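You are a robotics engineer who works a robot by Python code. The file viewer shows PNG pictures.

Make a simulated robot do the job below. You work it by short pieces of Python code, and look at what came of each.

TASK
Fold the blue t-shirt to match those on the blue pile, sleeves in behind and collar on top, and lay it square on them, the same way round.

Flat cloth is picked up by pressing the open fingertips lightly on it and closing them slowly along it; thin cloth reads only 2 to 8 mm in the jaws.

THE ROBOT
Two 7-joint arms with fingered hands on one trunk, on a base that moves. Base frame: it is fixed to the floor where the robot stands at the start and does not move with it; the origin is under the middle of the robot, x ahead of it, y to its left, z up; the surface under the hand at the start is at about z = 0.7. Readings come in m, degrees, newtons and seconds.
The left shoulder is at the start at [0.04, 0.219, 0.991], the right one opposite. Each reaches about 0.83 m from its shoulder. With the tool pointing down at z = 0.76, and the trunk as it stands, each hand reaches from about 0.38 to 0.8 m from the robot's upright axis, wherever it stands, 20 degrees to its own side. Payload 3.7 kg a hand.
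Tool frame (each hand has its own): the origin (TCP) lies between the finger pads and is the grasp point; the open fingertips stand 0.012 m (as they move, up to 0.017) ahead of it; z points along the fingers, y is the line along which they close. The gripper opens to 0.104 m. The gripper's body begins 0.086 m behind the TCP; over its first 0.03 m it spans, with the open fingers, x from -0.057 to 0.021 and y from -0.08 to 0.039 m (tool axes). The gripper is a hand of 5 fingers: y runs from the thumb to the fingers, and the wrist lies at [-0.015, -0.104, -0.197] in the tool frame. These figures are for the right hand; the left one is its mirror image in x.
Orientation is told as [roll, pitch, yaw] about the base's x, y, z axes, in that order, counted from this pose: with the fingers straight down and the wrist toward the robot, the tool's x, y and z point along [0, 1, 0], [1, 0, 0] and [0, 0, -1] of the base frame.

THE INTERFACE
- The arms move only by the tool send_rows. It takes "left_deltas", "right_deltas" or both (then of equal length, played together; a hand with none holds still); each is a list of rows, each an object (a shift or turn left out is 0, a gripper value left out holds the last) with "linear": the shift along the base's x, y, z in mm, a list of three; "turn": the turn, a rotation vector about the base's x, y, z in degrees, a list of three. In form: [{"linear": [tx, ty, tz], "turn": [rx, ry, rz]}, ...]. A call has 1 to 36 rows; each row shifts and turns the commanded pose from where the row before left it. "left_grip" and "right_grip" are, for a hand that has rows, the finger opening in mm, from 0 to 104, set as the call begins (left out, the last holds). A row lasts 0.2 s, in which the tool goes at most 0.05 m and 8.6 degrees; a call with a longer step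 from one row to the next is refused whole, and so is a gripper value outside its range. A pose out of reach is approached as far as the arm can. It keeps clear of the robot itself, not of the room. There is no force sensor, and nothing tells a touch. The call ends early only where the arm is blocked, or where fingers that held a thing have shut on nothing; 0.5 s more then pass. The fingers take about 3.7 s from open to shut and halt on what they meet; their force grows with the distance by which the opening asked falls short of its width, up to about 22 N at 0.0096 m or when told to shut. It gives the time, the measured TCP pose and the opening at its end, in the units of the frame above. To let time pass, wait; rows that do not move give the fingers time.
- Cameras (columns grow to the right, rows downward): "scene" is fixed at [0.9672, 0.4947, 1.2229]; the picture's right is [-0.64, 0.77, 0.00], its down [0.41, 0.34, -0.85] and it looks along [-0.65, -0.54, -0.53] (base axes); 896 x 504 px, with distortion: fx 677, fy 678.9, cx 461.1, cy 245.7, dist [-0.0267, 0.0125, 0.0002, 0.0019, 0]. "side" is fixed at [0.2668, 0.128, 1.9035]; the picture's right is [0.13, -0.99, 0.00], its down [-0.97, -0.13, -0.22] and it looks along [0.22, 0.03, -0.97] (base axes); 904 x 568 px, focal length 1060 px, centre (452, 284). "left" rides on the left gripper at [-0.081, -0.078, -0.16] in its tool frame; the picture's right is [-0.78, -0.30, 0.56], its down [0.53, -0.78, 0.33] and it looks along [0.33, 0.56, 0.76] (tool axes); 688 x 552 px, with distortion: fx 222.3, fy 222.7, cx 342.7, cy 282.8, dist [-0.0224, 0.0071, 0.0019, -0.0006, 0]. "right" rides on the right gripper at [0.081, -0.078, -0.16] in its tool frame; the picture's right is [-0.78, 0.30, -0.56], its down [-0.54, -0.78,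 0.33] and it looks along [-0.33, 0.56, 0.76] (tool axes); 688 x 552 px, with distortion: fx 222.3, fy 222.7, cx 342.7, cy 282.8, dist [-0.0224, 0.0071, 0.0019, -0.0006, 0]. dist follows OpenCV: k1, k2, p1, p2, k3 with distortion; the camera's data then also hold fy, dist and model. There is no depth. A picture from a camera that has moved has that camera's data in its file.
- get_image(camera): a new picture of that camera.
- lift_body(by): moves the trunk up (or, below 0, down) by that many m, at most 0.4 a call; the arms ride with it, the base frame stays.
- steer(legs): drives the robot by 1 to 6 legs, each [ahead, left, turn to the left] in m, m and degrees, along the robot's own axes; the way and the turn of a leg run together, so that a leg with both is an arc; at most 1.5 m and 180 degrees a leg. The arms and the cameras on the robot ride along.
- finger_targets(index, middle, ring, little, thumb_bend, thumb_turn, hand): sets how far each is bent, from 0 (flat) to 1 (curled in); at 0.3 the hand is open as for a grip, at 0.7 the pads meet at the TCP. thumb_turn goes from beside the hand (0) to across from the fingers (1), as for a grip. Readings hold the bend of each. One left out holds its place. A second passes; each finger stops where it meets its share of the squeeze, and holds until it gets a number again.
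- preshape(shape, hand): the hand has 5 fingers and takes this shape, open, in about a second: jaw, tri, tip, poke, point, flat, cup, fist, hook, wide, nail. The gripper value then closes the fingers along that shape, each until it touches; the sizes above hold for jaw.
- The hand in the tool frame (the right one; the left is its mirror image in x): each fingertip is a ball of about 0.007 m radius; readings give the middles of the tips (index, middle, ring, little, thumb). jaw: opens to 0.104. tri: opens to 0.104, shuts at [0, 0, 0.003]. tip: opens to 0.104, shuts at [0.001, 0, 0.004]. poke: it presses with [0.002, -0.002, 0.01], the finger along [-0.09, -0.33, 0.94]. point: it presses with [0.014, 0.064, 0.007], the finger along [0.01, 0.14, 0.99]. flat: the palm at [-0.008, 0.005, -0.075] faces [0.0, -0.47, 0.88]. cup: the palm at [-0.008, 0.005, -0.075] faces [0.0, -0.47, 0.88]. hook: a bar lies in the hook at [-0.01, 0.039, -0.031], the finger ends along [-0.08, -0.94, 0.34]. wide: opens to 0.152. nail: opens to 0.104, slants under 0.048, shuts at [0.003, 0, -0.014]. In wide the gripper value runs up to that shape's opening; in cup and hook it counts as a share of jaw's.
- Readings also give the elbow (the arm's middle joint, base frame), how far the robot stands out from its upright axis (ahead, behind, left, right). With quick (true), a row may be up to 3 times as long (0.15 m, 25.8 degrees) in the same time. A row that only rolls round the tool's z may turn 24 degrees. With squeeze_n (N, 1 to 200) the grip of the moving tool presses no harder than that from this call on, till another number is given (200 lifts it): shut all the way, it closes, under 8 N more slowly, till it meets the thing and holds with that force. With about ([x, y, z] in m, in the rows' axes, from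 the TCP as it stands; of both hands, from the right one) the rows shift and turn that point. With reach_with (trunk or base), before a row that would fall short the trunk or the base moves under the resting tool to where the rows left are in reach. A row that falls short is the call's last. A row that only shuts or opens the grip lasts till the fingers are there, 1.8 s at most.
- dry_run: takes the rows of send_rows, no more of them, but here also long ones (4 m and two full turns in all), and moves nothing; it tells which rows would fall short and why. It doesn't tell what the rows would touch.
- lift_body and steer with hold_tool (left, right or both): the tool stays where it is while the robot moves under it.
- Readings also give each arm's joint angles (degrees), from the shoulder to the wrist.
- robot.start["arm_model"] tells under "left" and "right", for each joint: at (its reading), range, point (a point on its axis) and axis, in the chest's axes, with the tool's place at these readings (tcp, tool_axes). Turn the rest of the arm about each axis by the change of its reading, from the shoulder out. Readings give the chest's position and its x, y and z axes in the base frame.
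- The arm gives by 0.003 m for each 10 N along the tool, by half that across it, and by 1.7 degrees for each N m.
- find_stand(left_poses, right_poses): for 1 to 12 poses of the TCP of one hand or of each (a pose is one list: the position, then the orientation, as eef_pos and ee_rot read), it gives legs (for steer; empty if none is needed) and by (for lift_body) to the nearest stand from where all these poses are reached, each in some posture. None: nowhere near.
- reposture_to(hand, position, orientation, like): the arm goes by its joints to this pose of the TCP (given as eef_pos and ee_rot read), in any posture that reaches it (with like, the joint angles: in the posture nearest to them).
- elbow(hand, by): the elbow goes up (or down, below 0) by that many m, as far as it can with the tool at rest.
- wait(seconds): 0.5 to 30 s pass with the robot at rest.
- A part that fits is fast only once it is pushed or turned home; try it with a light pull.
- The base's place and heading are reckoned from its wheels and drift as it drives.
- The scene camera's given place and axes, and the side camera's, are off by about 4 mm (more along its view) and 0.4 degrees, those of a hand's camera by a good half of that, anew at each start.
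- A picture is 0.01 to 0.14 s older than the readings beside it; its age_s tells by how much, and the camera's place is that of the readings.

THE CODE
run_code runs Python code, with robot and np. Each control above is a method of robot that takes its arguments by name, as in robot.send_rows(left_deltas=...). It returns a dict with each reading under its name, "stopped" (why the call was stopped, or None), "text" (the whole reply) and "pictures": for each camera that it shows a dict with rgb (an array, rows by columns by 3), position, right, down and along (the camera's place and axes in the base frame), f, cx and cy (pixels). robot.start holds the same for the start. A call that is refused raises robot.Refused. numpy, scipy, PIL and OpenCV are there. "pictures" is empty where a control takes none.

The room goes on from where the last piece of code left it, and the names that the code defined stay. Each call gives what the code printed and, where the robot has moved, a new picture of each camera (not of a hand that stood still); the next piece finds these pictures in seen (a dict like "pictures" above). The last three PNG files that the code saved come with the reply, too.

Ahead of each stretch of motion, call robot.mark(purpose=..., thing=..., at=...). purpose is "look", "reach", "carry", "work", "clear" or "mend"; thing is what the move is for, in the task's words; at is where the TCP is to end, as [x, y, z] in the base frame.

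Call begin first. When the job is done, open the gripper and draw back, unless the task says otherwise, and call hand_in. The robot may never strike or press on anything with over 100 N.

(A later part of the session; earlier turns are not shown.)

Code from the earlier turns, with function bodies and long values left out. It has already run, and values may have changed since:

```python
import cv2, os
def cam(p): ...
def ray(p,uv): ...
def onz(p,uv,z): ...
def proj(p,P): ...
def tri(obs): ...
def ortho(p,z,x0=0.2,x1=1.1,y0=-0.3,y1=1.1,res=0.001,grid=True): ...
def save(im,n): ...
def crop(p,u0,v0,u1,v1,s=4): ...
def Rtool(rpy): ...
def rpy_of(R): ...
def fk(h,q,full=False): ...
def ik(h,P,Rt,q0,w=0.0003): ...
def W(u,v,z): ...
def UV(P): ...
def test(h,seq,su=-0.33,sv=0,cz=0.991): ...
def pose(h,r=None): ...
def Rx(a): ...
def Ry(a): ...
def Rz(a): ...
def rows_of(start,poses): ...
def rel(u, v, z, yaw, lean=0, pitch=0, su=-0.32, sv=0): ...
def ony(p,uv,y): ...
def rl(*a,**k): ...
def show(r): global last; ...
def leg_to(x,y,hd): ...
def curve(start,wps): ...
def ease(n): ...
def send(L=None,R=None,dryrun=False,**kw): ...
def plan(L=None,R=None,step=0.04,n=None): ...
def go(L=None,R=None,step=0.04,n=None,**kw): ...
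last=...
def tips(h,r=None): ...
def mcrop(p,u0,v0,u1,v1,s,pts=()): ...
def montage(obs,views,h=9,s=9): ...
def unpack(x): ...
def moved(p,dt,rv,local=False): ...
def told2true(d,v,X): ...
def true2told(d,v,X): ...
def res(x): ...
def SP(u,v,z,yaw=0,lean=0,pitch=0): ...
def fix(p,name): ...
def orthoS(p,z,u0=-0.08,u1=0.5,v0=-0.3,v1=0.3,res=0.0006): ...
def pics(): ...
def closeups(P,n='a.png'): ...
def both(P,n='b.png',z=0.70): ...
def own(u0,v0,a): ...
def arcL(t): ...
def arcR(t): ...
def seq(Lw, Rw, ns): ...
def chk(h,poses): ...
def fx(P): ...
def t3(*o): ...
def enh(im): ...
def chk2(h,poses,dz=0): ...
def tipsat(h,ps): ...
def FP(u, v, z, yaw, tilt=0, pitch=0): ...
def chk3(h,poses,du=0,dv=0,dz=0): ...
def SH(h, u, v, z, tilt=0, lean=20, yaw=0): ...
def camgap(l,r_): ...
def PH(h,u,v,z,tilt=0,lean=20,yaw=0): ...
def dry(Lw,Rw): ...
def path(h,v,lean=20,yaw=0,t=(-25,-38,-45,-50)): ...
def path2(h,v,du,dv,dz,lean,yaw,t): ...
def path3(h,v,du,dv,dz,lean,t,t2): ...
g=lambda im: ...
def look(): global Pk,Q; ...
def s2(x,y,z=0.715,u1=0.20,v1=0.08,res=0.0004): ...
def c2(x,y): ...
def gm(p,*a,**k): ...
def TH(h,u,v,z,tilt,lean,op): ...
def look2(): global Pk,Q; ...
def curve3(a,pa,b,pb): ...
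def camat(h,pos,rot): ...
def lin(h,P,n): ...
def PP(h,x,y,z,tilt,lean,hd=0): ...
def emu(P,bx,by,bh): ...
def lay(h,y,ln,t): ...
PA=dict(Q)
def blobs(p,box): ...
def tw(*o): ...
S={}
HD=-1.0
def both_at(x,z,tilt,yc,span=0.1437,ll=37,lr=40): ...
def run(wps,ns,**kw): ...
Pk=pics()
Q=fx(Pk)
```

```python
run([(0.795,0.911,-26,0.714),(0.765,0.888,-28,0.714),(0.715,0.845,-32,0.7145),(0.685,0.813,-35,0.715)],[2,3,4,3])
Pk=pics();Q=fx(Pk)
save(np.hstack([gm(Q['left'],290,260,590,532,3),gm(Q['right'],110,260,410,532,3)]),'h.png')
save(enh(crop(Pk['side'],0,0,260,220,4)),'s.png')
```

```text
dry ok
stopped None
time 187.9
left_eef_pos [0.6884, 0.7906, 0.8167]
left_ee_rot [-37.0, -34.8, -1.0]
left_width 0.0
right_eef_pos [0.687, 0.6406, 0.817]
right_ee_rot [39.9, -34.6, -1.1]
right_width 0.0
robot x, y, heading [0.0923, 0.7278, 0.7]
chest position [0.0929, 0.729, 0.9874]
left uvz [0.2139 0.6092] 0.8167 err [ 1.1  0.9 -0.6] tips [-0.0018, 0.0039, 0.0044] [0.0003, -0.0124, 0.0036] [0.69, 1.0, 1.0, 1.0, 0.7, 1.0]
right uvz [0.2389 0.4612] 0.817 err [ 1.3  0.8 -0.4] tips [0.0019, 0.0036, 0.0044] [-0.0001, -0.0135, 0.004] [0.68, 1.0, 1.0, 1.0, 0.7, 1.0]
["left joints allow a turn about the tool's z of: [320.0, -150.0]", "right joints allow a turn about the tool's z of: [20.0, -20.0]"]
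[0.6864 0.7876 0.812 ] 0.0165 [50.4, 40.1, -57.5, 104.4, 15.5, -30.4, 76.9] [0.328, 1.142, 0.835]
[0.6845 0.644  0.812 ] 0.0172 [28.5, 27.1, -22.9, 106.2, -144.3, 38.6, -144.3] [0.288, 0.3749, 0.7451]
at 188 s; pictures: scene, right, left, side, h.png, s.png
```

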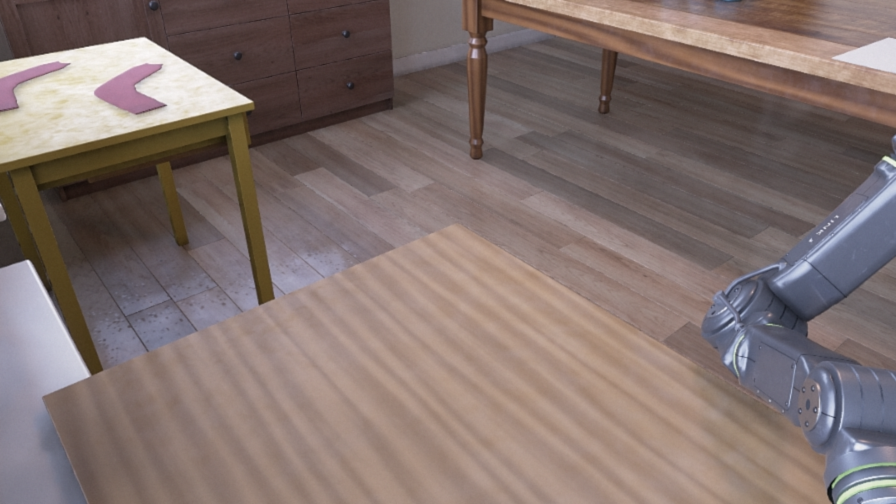

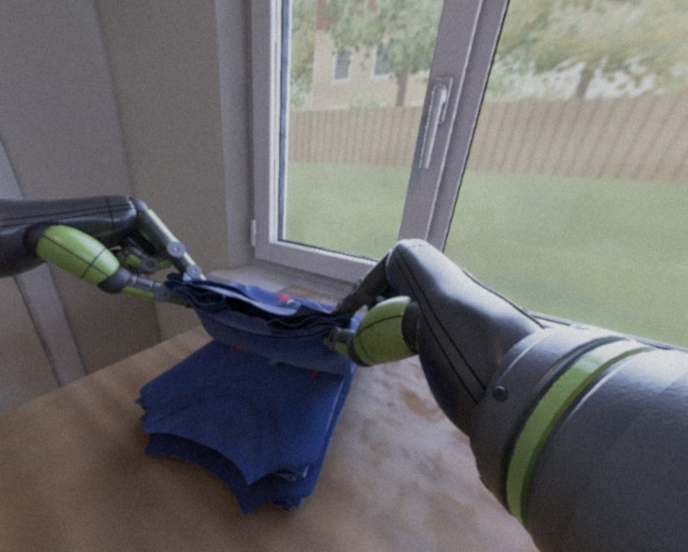

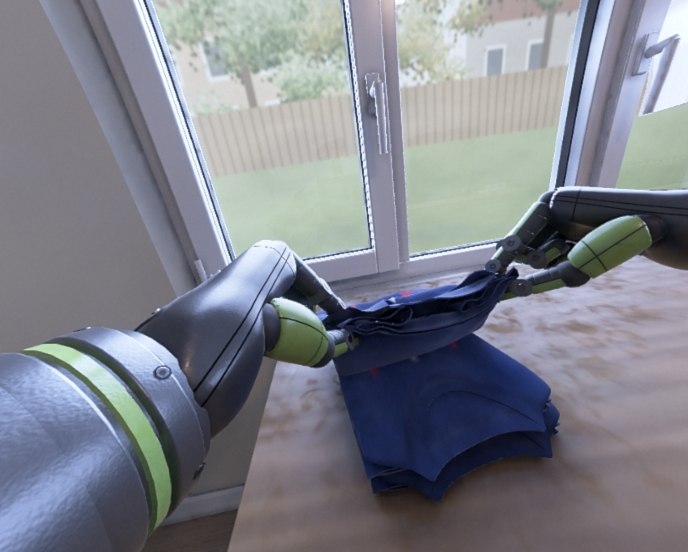

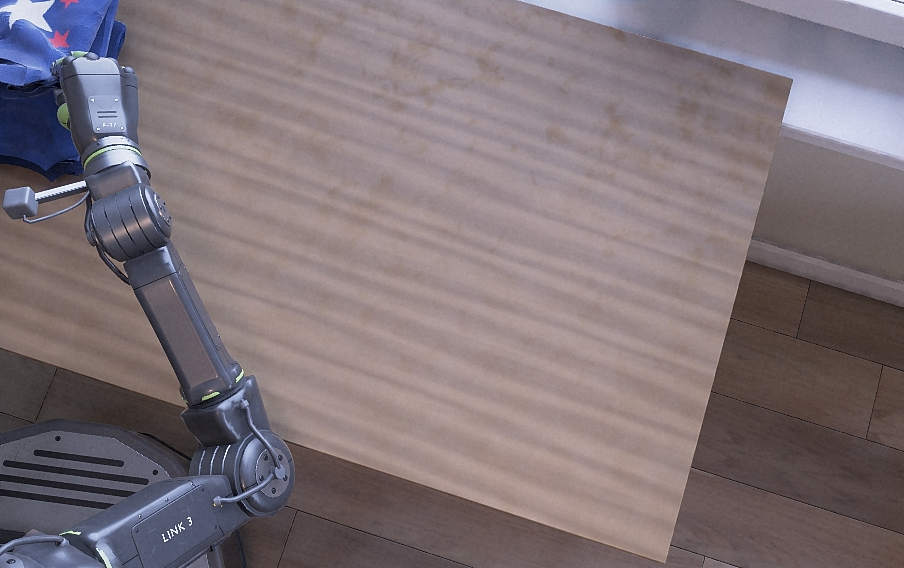

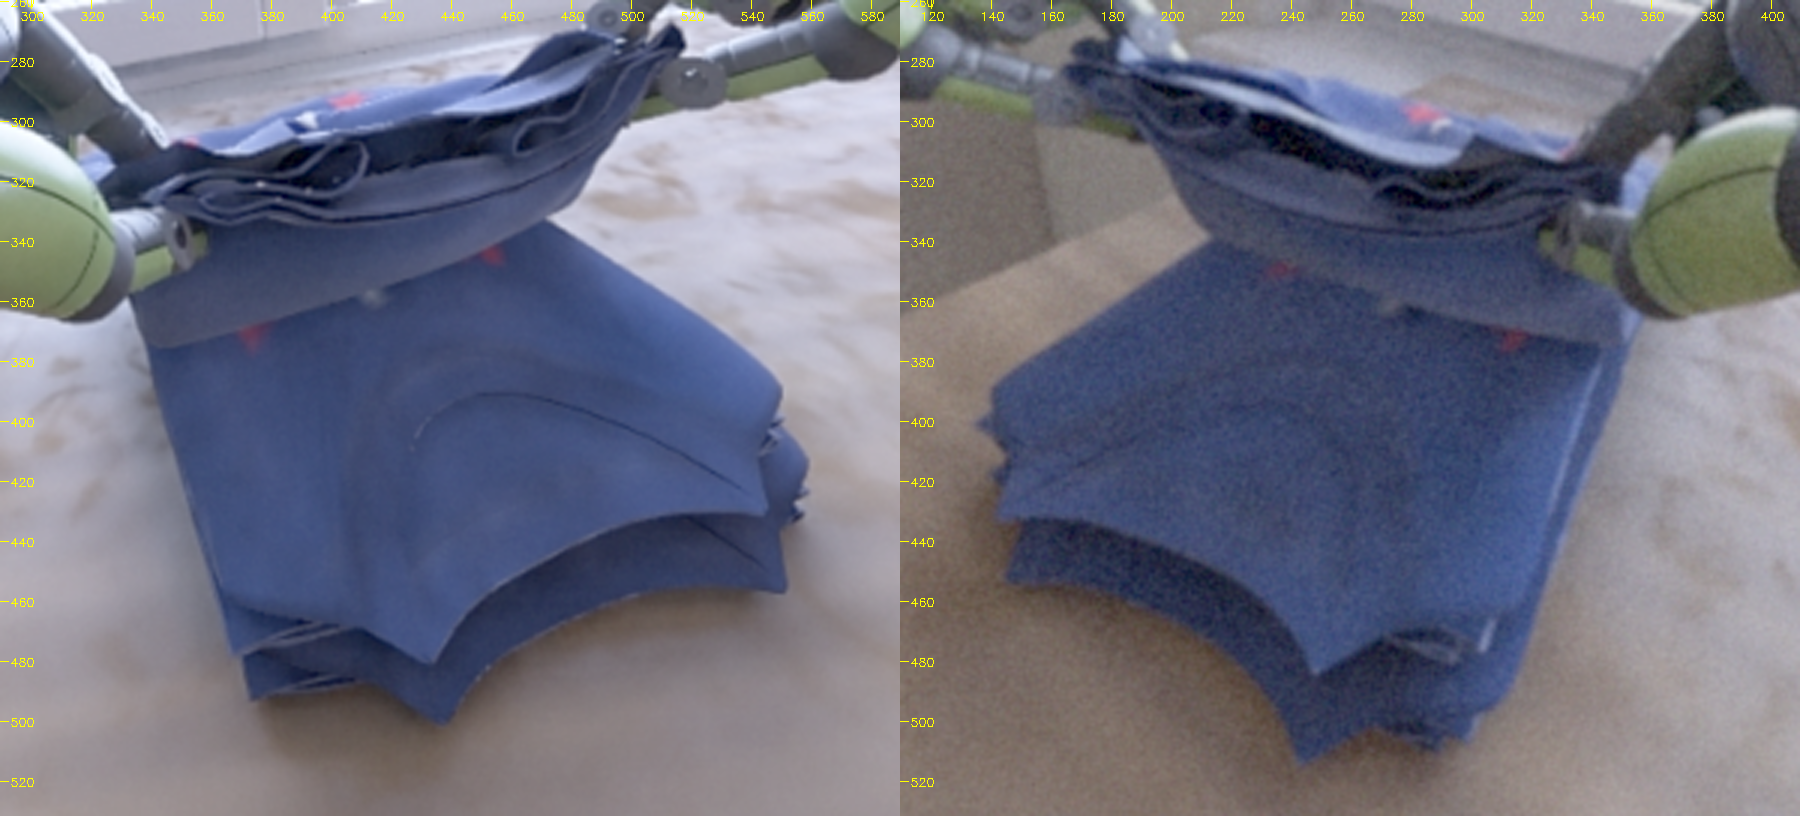

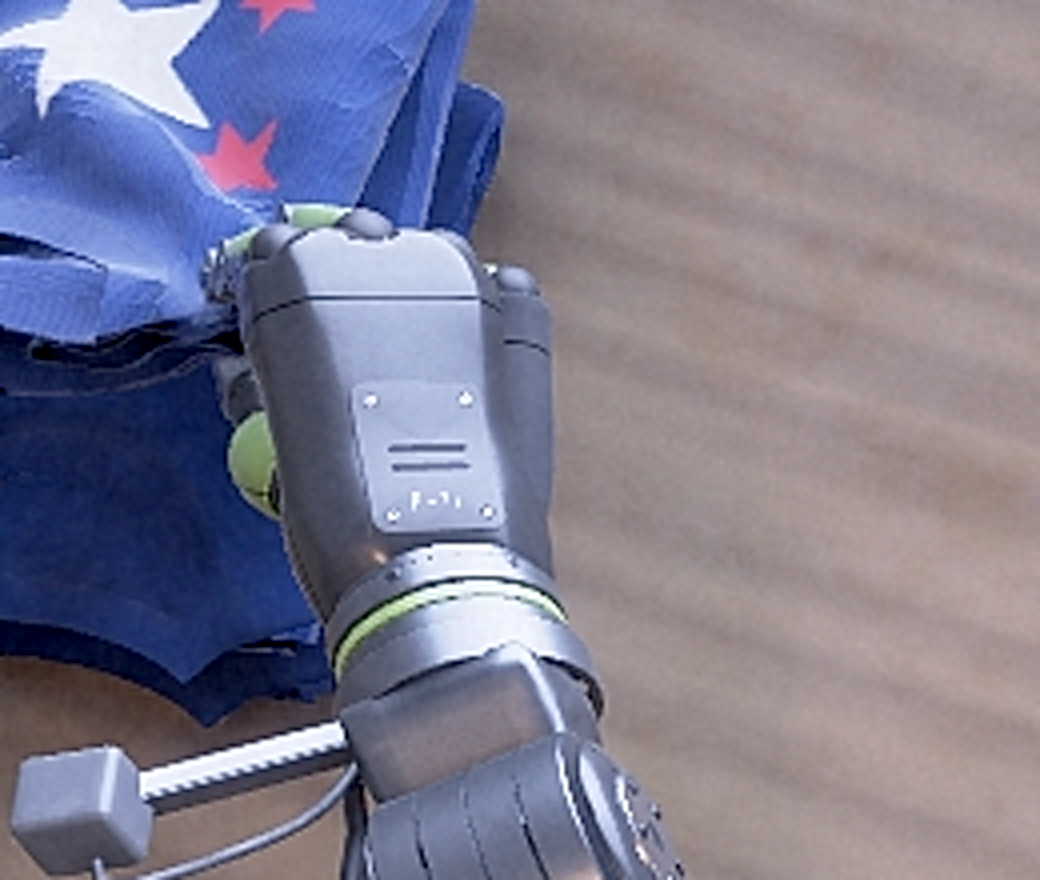

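```python
for n,a,b in[('neck L',(434,480),(143,432)),('neck R',(545,431),(248,484)),('hem L',(367,478),(135,401)),('hem R',(551,400),(304,477)),('sh L',(366,457),(141,390)),('sh R',(550,390),(314,461)),('my hem L',(338,326),(166,283)),('my hem R',(516,274),(349,323))]:
    print(n,end=' ');S[n]=tw(('left',a),('right',b))
# side camera -> told frame offset from the pile's right neck tip
Xs=onz(Q['side'],(47,170),S['neck R'][2])[0];print(Xs,S['neck R']-Xs)
DS=Xs-S['neck R'];DS[2]=0
Q['sideT']=dict(Q['side']);Q['sideT']['position']=np.array(Q['side']['position'])-DS
for z in(0.755,0.765):print('my far red R',onz(Q['sideT'],(69,0),z),'near red R',onz(Q['sideT'],(60,40),z))
print(last['right_elbow'])
```

```text
neck L [0.6023 0.7661 0.7305] [0.0005, 0.0005]
neck R [0.5998 0.6695 0.7297] [0.0005, 0.0005]
hem L [0.6231 0.8076 0.7237] [0.0006, 0.0006]
hem R [0.6171 0.6361 0.7273] [0.0002, 0.0002]
sh L [0.6289 0.8044 0.7342] [0.0007, 0.0007]
sh R [0.6232 0.6321 0.7339] [0.0022, 0.0022]
my hem L [0.6654 0.8016 0.8276] [0.0003, 0.0003]
my hem R [0.6684 0.6276 0.8279] [0.0007, 0.0007]
[0.60491334 0.65976497 0.72967919] [-5.12523047e-03  9.74835789e-03 -1.11022302e-16]
my far red R [[0.80286696 0.67802363 0.755     ]] near red R [[0.75133961 0.67765225 0.755     ]]
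my far red R [[0.79816223 0.67335139 0.765     ]] near red R [[0.7470851  0.67298326 0.765     ]]
[0.288, 0.3749, 0.7451]
at 188 s; pictures: none, as the robot has not moved
```

```python
HD=-2.3
run([(0.657,0.782,-38,0.7168),(0.642,0.758,-40,0.7172)],[3,4])
Pk=pics();Q=fx(Pk);Q['sideT']=dict(Q['side']);Q['sideT']['position']=np.array(Q['side']['position'])-DS
save(np.hstack([gm(Q['left'],290,240,590,440,3),gm(Q['right'],110,240,410,440,3)]),'h.png')
save(np.hstack([ortho(Q['sideT'],0.755,0.56,0.88,0.56,0.86,0.0004),ortho(PA['left'],0.738,0.56,0.88,0.56,0.86,0.0004)]),'s.png')
```

```text
dry ok
stopped None
time 190.5
left_eef_pos [0.6459, 0.7928, 0.7623]
left_ee_rot [-37.1, -40.0, -2.1]
left_width 0.0
right_eef_pos [0.6414, 0.6431, 0.7625]
right_ee_rot [40.0, -39.7, -2.6]
right_width 0.0
robot x, y, heading [0.0923, 0.7278, 0.7]
chest position [0.092, 0.7291, 0.9878]
left uvz [0.1717 0.6039] 0.7623 err [ 0.3  0.9 -0.1] tips [-0.0018, 0.0039, 0.0044] [0.0003, -0.0124, 0.0036] [0.69, 1.0, 1.0, 1.0, 0.7, 1.0]
right uvz [0.1935 0.4557] 0.7625 err [ 0.8  1.1 -0.1] tips [0.0019, 0.0036, 0.0044] [-0.0001, -0.0135, 0.004] [0.68, 1.0, 1.0, 1.0, 0.7, 1.0]
["left joints allow a turn about the tool's z of: [300.0, -120.0]", "right joints allow a turn about the tool's z of: [20.0, -110.0]"]
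[0.6443 0.7898 0.7575] 0.0165 [32.6, 39.8, -50.1, 108.3, -3.5, -23.0, 80.9] [0.2738, 1.1418, 0.782]
[0.6394 0.6466 0.7573] 0.0172 [13.3, 26.1, -21.4, 111.5, -154.1, 26.9, -145.2] [0.22, 0.379, 0.712]
at 191 s; pictures: scene, right, left, side, h.png, s.png
```

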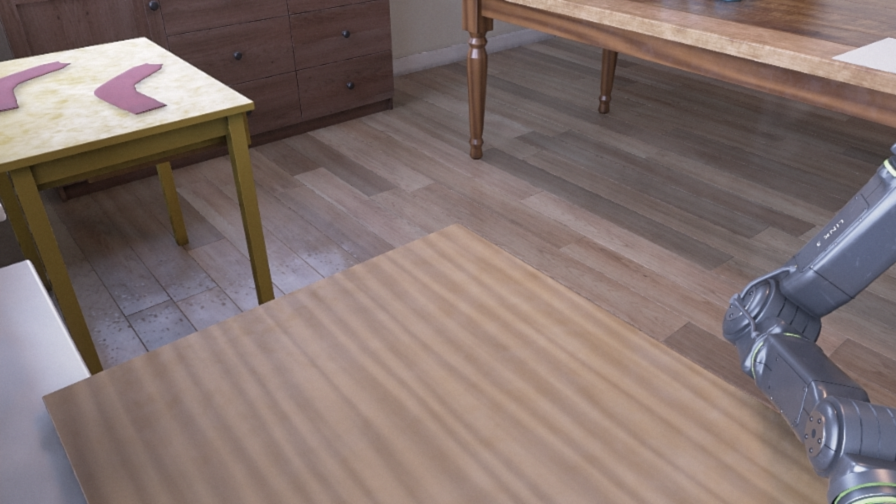

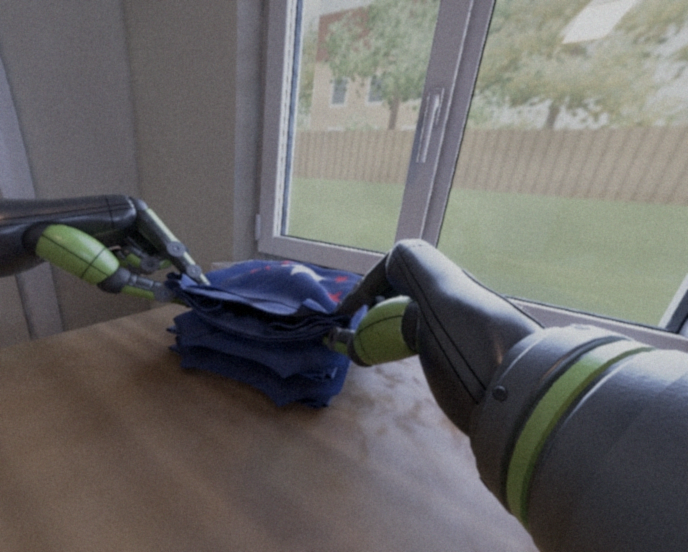

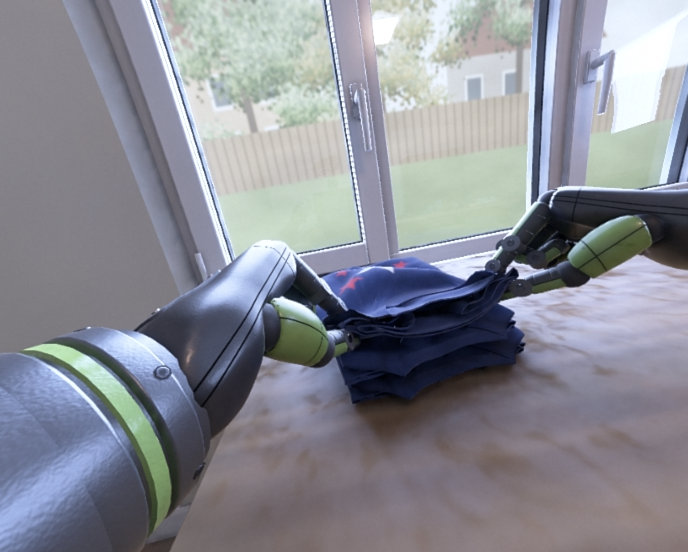

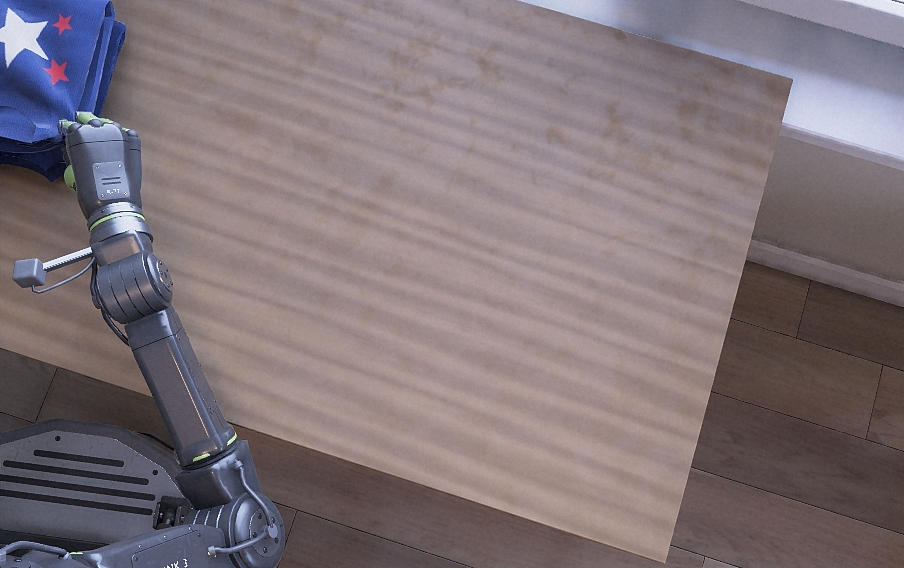

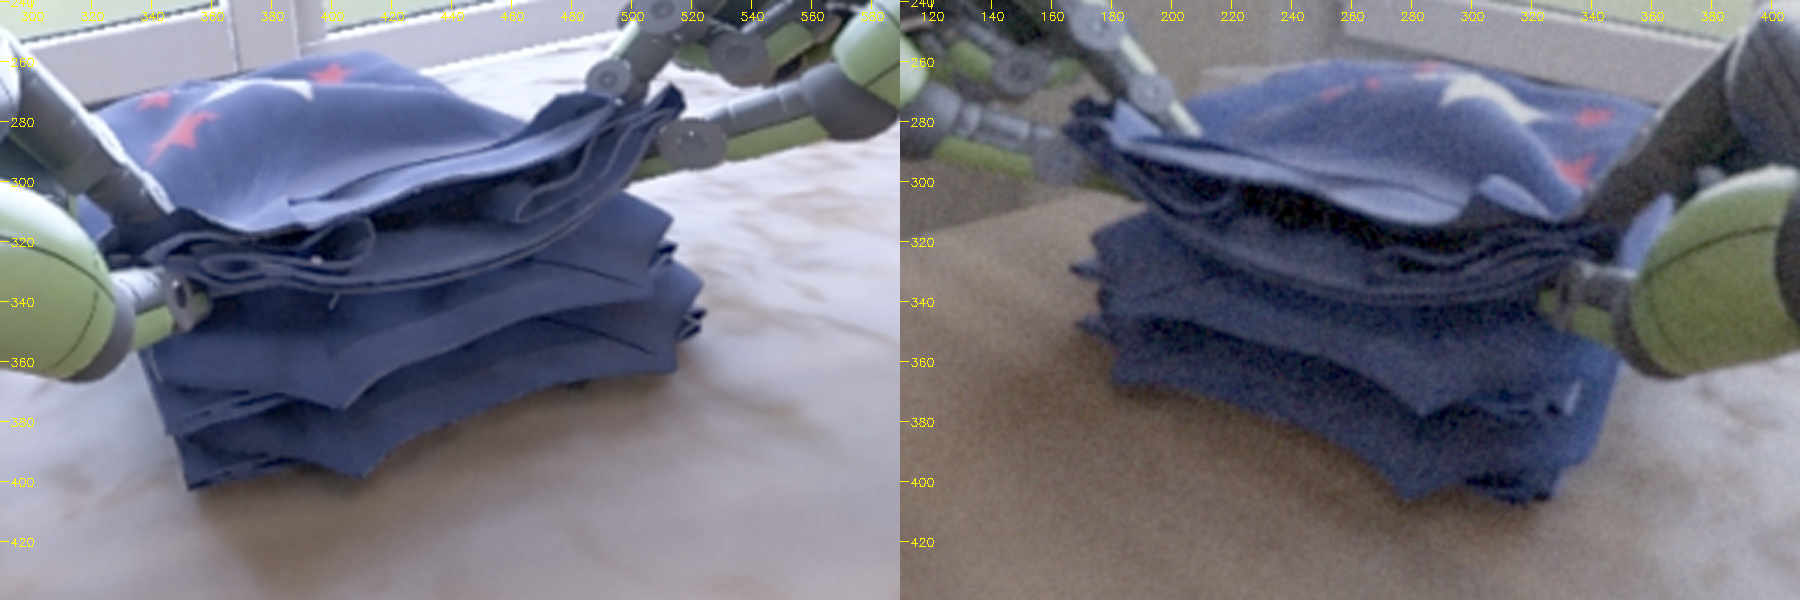

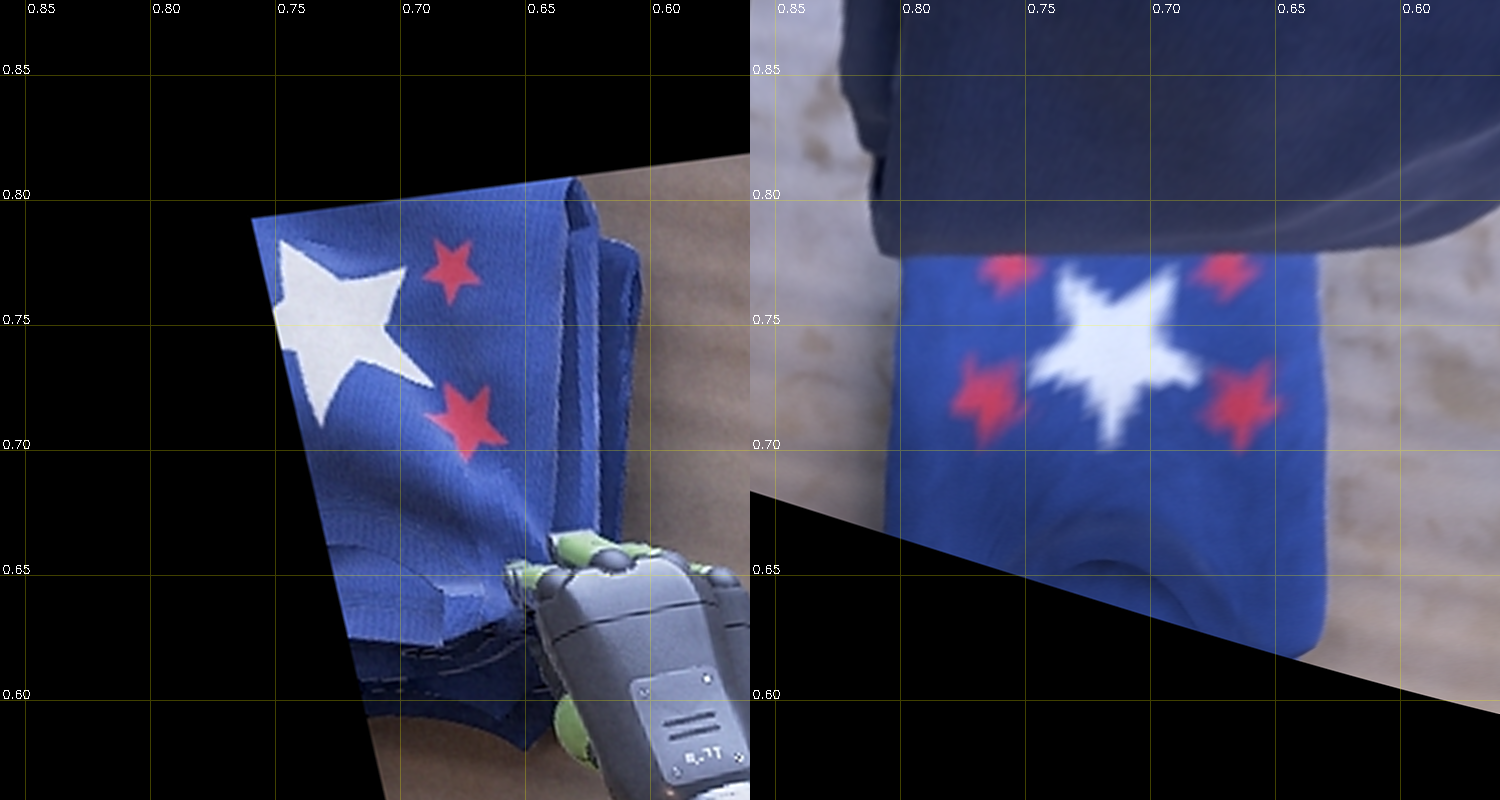

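```python
print('far red R',end=' ');tw(('left',(400,264)),('right',(341,278.5)),('sideT',(62,23)))
print('far red L',end=' ');tw(('left',(341,273)),('right',(286,262)))
print('near red R',end=' ');tw(('right',(335,296)),('sideT',(57,73)))
print('white near tip',end=' ');tw(('left',(394,273)),('right',(290,274)),('sideT',(7,68)))
print('neck L',end=' ');tw(('left',(386,307)),('right',(181,274)))
print('pile neck L',end=' ');tw(('left',(404,376)),('right',(178,343)))
print('pile neck R',end=' ');tw(('left',(507,339)),('right',(284,378)))
save(np.vstack([gm(Q['left'],300,240,540,410,6),gm(Q['right'],150,245,390,415,6)]),'h.png')
save(mcrop(Q['sideT'],0,0,160,200,6,tips('right')[[0,4]]),'s.png')
```

```text
far red R [0.7648 0.6711 0.77  ] [0.0014, 0.0009, 0.0019]
far red L [0.7707 0.7592 0.7763] [0.0008, 0.0008]
near red R [0.7069 0.6656 0.763 ] [0.0027, 0.0027]
white near tip [0.6979 0.717  0.78  ] [0.0018, 0.0004, 0.0016]
neck L [0.6089 0.7711 0.7854] [0.0026, 0.0026]
pile neck L [0.6    0.7675 0.7302] [0.0006, 0.0006]
pile neck R [0.5993 0.6691 0.728 ] [0.0001, 0.0001]
at 191 s; pictures: s.png
```

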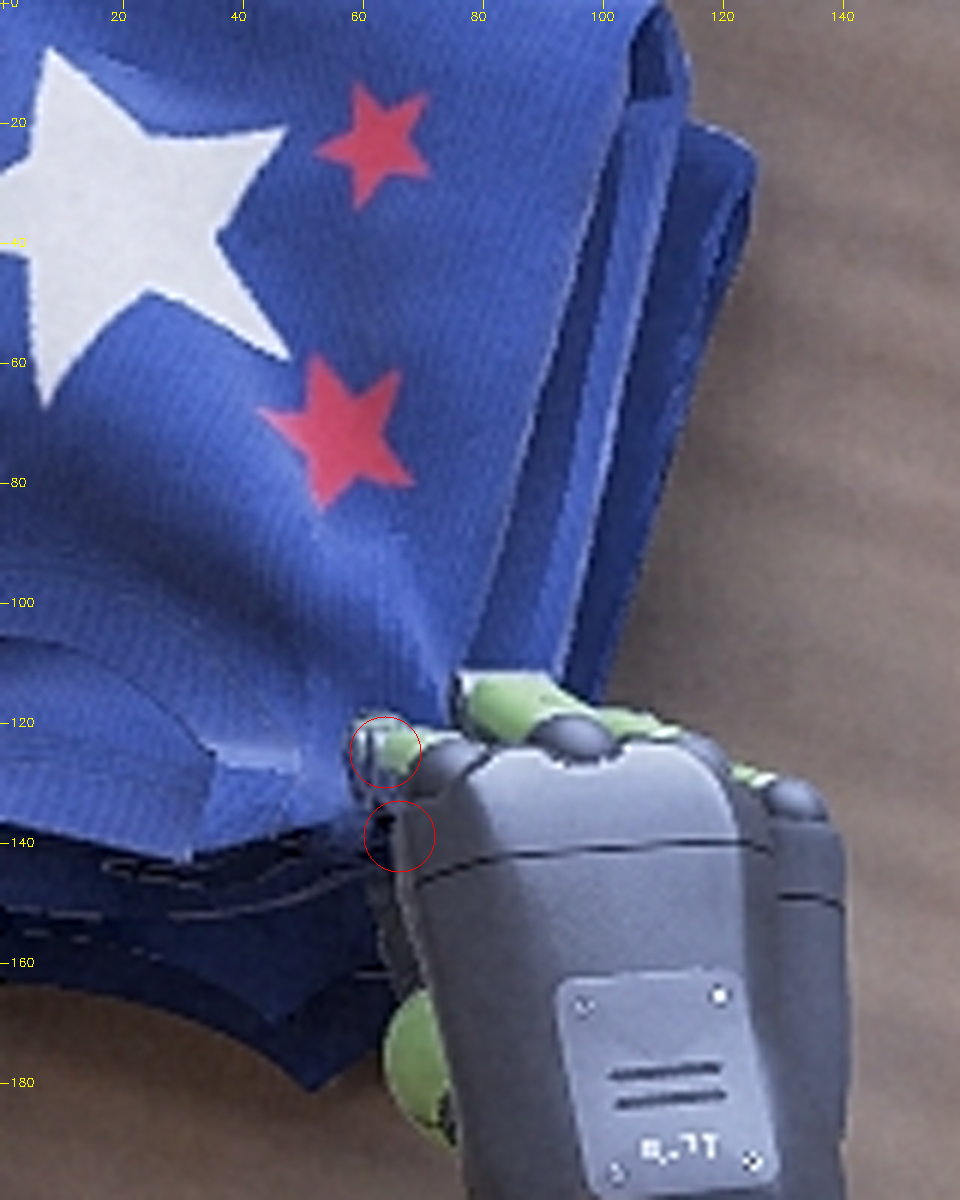

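```python
robot.mark(purpose='clear',thing='blue t-shirt on the pile',at=[0.575,0.717,0.765])
run([(0.640,0.759,-42,0.7172),(0.622,0.759,-44,0.7172,0.152),(0.580,0.762,-44,0.7172,0.175)],[3,3,4],left_grip=26,right_grip=26)
Pk=pics();Q=fx(Pk);Q['sideT']=dict(Q['side']);Q['sideT']['position']=np.array(Q['side']['position'])-DS
save(np.hstack([gm(Q['left'],320,230,540,400,4),gm(Q['right'],150,230,370,400,4)]),'h.png')
save(mcrop(Q['sideT'],0,0,200,220,5,tips('right')[[0,4]]),'s.png')
```

```text
dry ok
stopped None
time 194.7
left_eef_pos [0.585, 0.8074, 0.7658]
left_ee_rot [-37.1, -43.8, -2.0]
left_width 0.0268
right_eef_pos [0.5788, 0.6272, 0.7661]
right_ee_rot [39.8, -44.1, -2.5]
right_width 0.0279
robot x, y, heading [0.0923, 0.7278, 0.7]
chest position [0.0914, 0.729, 0.9877]
left uvz [0.1092 0.6076] 0.7658 err [ 1.  -0.1 -0.6] tips [-0.0003, 0.0195, 0.0038] [0.0006, -0.0208, 0.0032] [0.59, 0.93, 0.95, 0.96, 0.59, 1.0]
right uvz [0.1347 0.4291] 0.7661 err [ 1.1  0.8 -0.6] tips [0.0004, 0.0206, 0.0044] [0.0002, -0.0203, 0.0022] [0.59, 0.93, 0.95, 0.96, 0.59, 1.0]
["left joints allow a turn about the tool's z of: [290.0, -110.0]", "right joints allow a turn about the tool's z of: [20.0, -90.0]"]
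[0.5865 0.8054 0.7633] 0.0403 [17.3, 43.0, -40.8, 120.2, -12.2, -22.5, 81.0] [0.212, 1.1561, 0.763]
[0.5806 0.6295 0.7645] 0.041 [-0.2, 29.2, -16.5, 122.9, -157.7, 22.2, -145.5] [0.154, 0.3611, 0.7089]
at 195 s; pictures: scene, right, left, side, h.png, s.png
```

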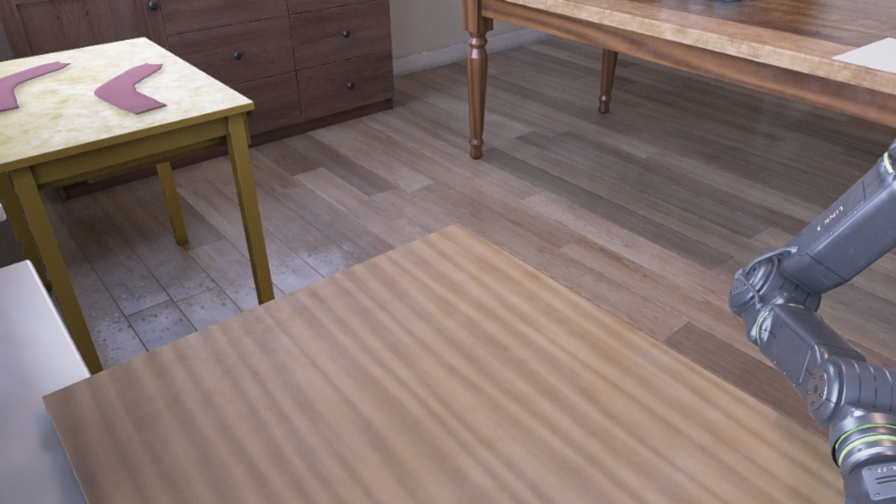

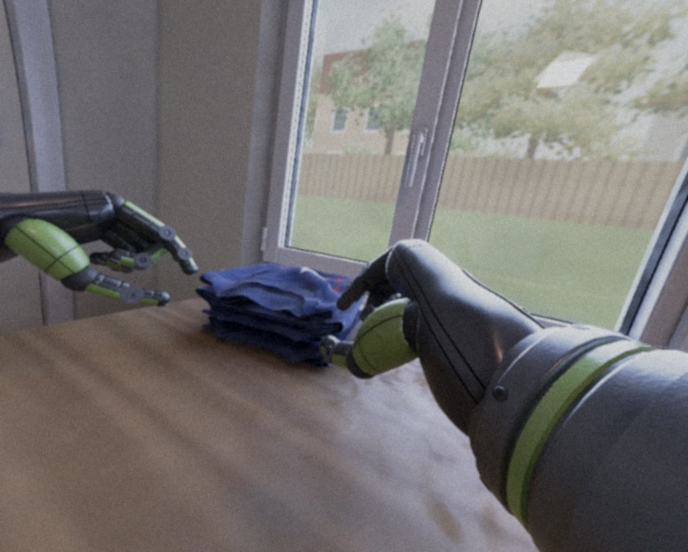

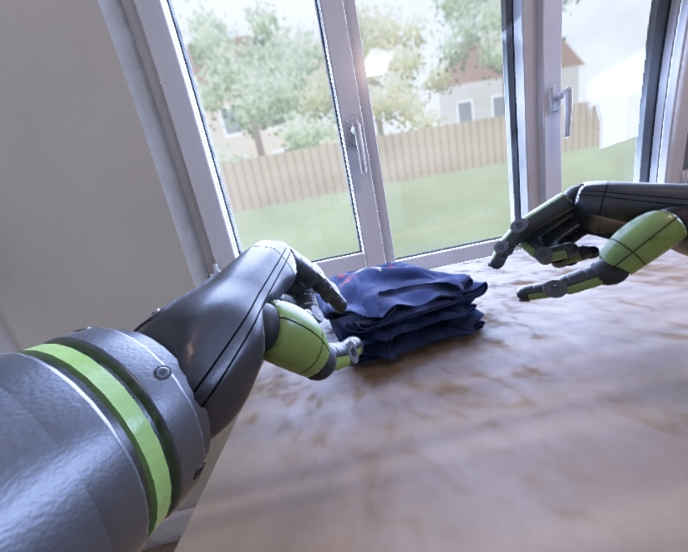

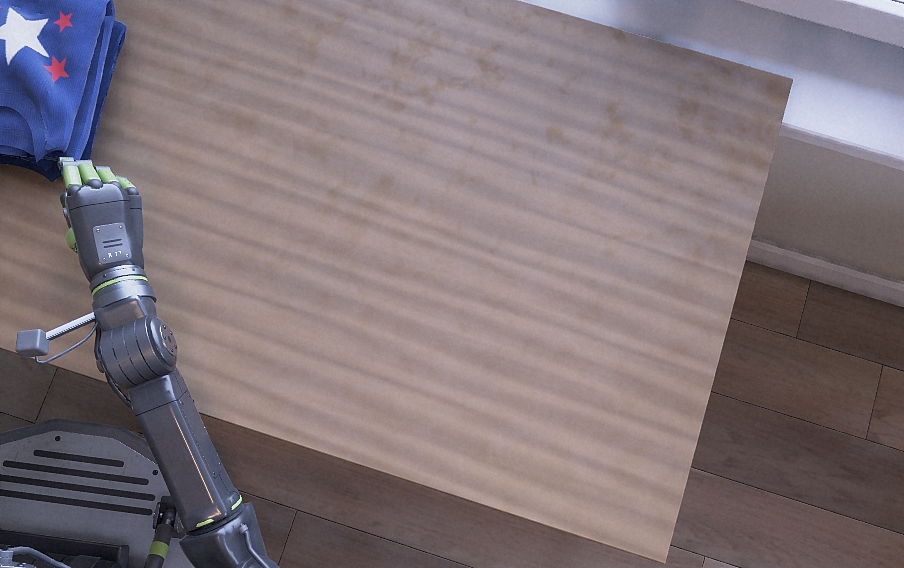

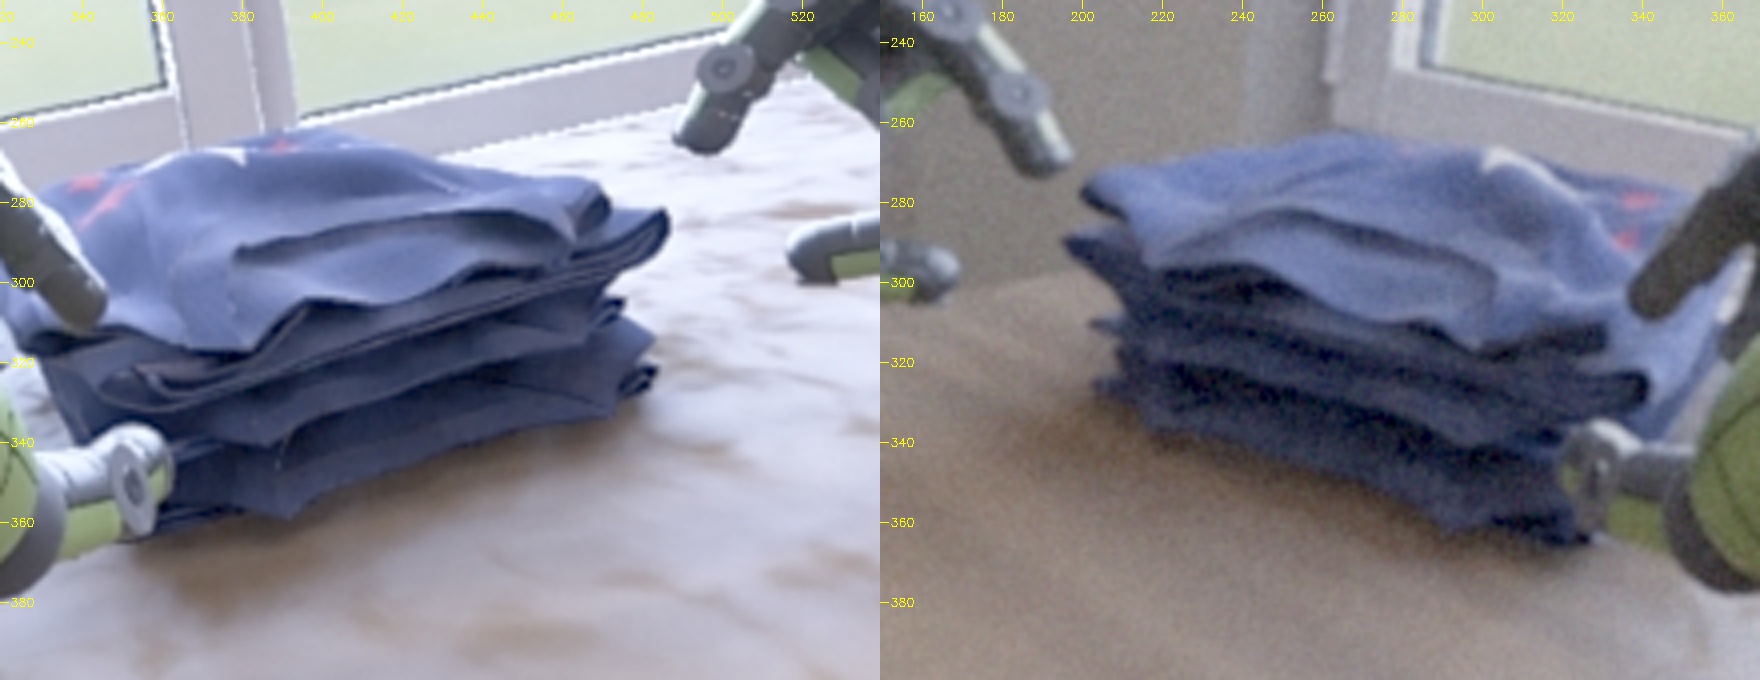

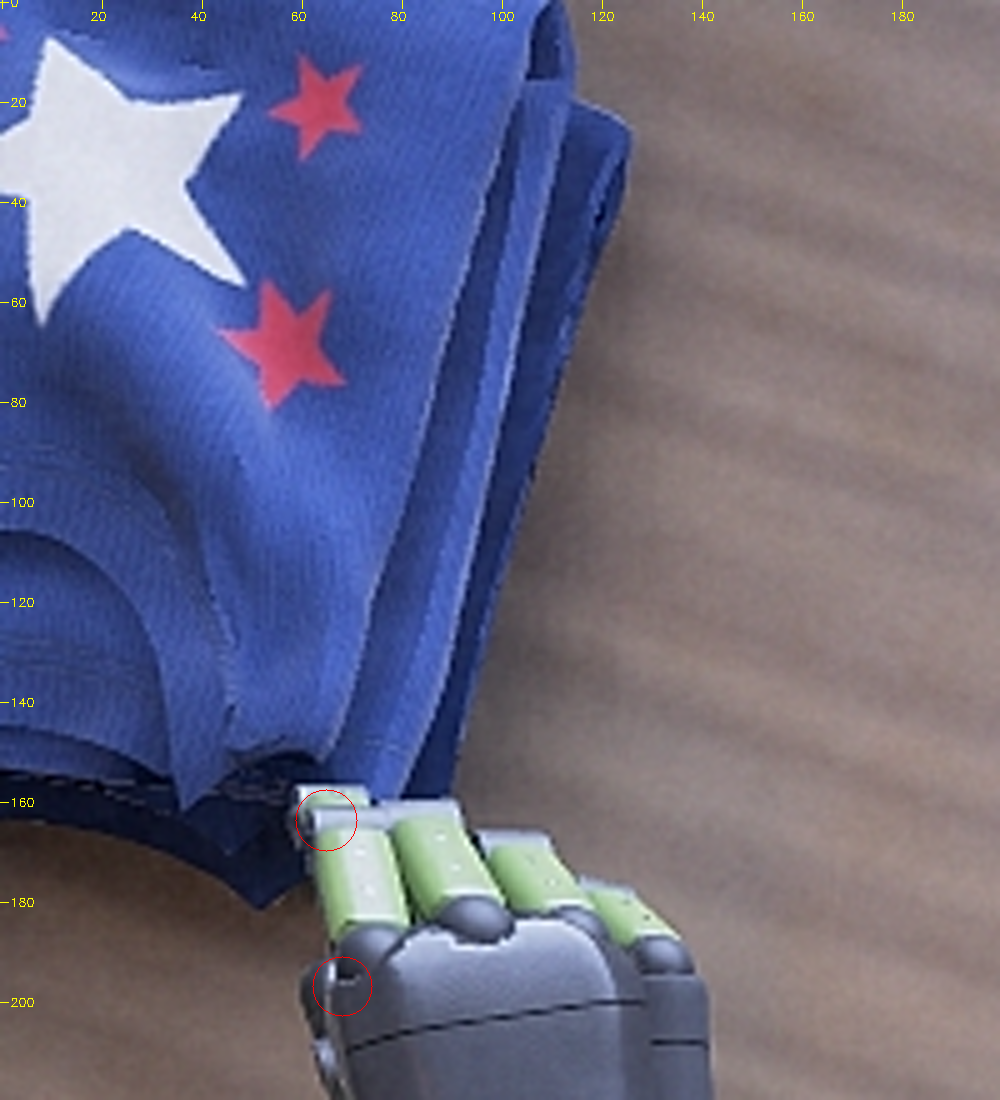

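```python
robot.mark(purpose='clear',thing='blue t-shirt on the pile',at=[0.60,0.717,0.89])
run([(0.578,0.81,-36,0.7172,0.22,35,38),(0.61,0.89,-8,0.7172,0.30,25,28)],[3,6],left_grip=70,right_grip=70)
Pk=pics();Q=fx(Pk);Q['sideT']=dict(Q['side']);Q['sideT']['position']=np.array(Q['side']['position'])-DS
save(np.hstack([gm(Q['left'],320,230,620,500,3),gm(Q['right'],70,230,370,500,3)]),'h.png')
save(np.hstack([ortho(Q['left'],0.76,0.56,0.88,0.57,0.87,0.0004),ortho(Q['right'],0.76,0.56,0.88,0.57,0.87,0.0004)]),'o.png')
```

```text
dry ok
stopped None
time 198.0
left_eef_pos [0.6205, 0.8698, 0.8934]
left_ee_rot [-25.0, -8.0, -2.4]
left_width 0.0695
right_eef_pos [0.6094, 0.5659, 0.8927]
right_ee_rot [27.9, -7.8, -2.4]
right_width 0.0703
robot x, y, heading [0.0923, 0.7278, 0.7]
chest position [0.0926, 0.7289, 0.9881]
left uvz [0.1332 0.6752] 0.8934 err [ 1.6  0.6 -0.5] tips [0.0001, 0.0418, 0.0043] [-0.0001, -0.0428, 0.0034] [0.43, 0.93, 0.95, 0.96, 0.44, 1.0]
right uvz [0.1756 0.3741] 0.8927 err [ 1.8  1.4 -0.9] tips [0.0001, 0.0424, 0.0036] [0.0011, -0.0437, 0.0033] [0.43, 0.93, 0.95, 0.96, 0.43, 1.0]
["left joints allow a turn about the tool's z of: [190.0, -140.0]", "right joints allow a turn about the tool's z of: [320.0, -30.0]"]
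[0.6204 0.8682 0.8899] 0.0846 [72.4, 50.7, -55.2, 112.4, 63.7, -68.3, 61.0] [0.332, 1.186, 0.935]
[0.6092 0.5681 0.8899] 0.0861 [47.1, 36.8, -17.7, 117.6, -128.5, 90.2, -128.4] [0.3382, 0.328, 0.8269]
at 198 s; pictures: scene, right, left, side, h.png, o.png
```

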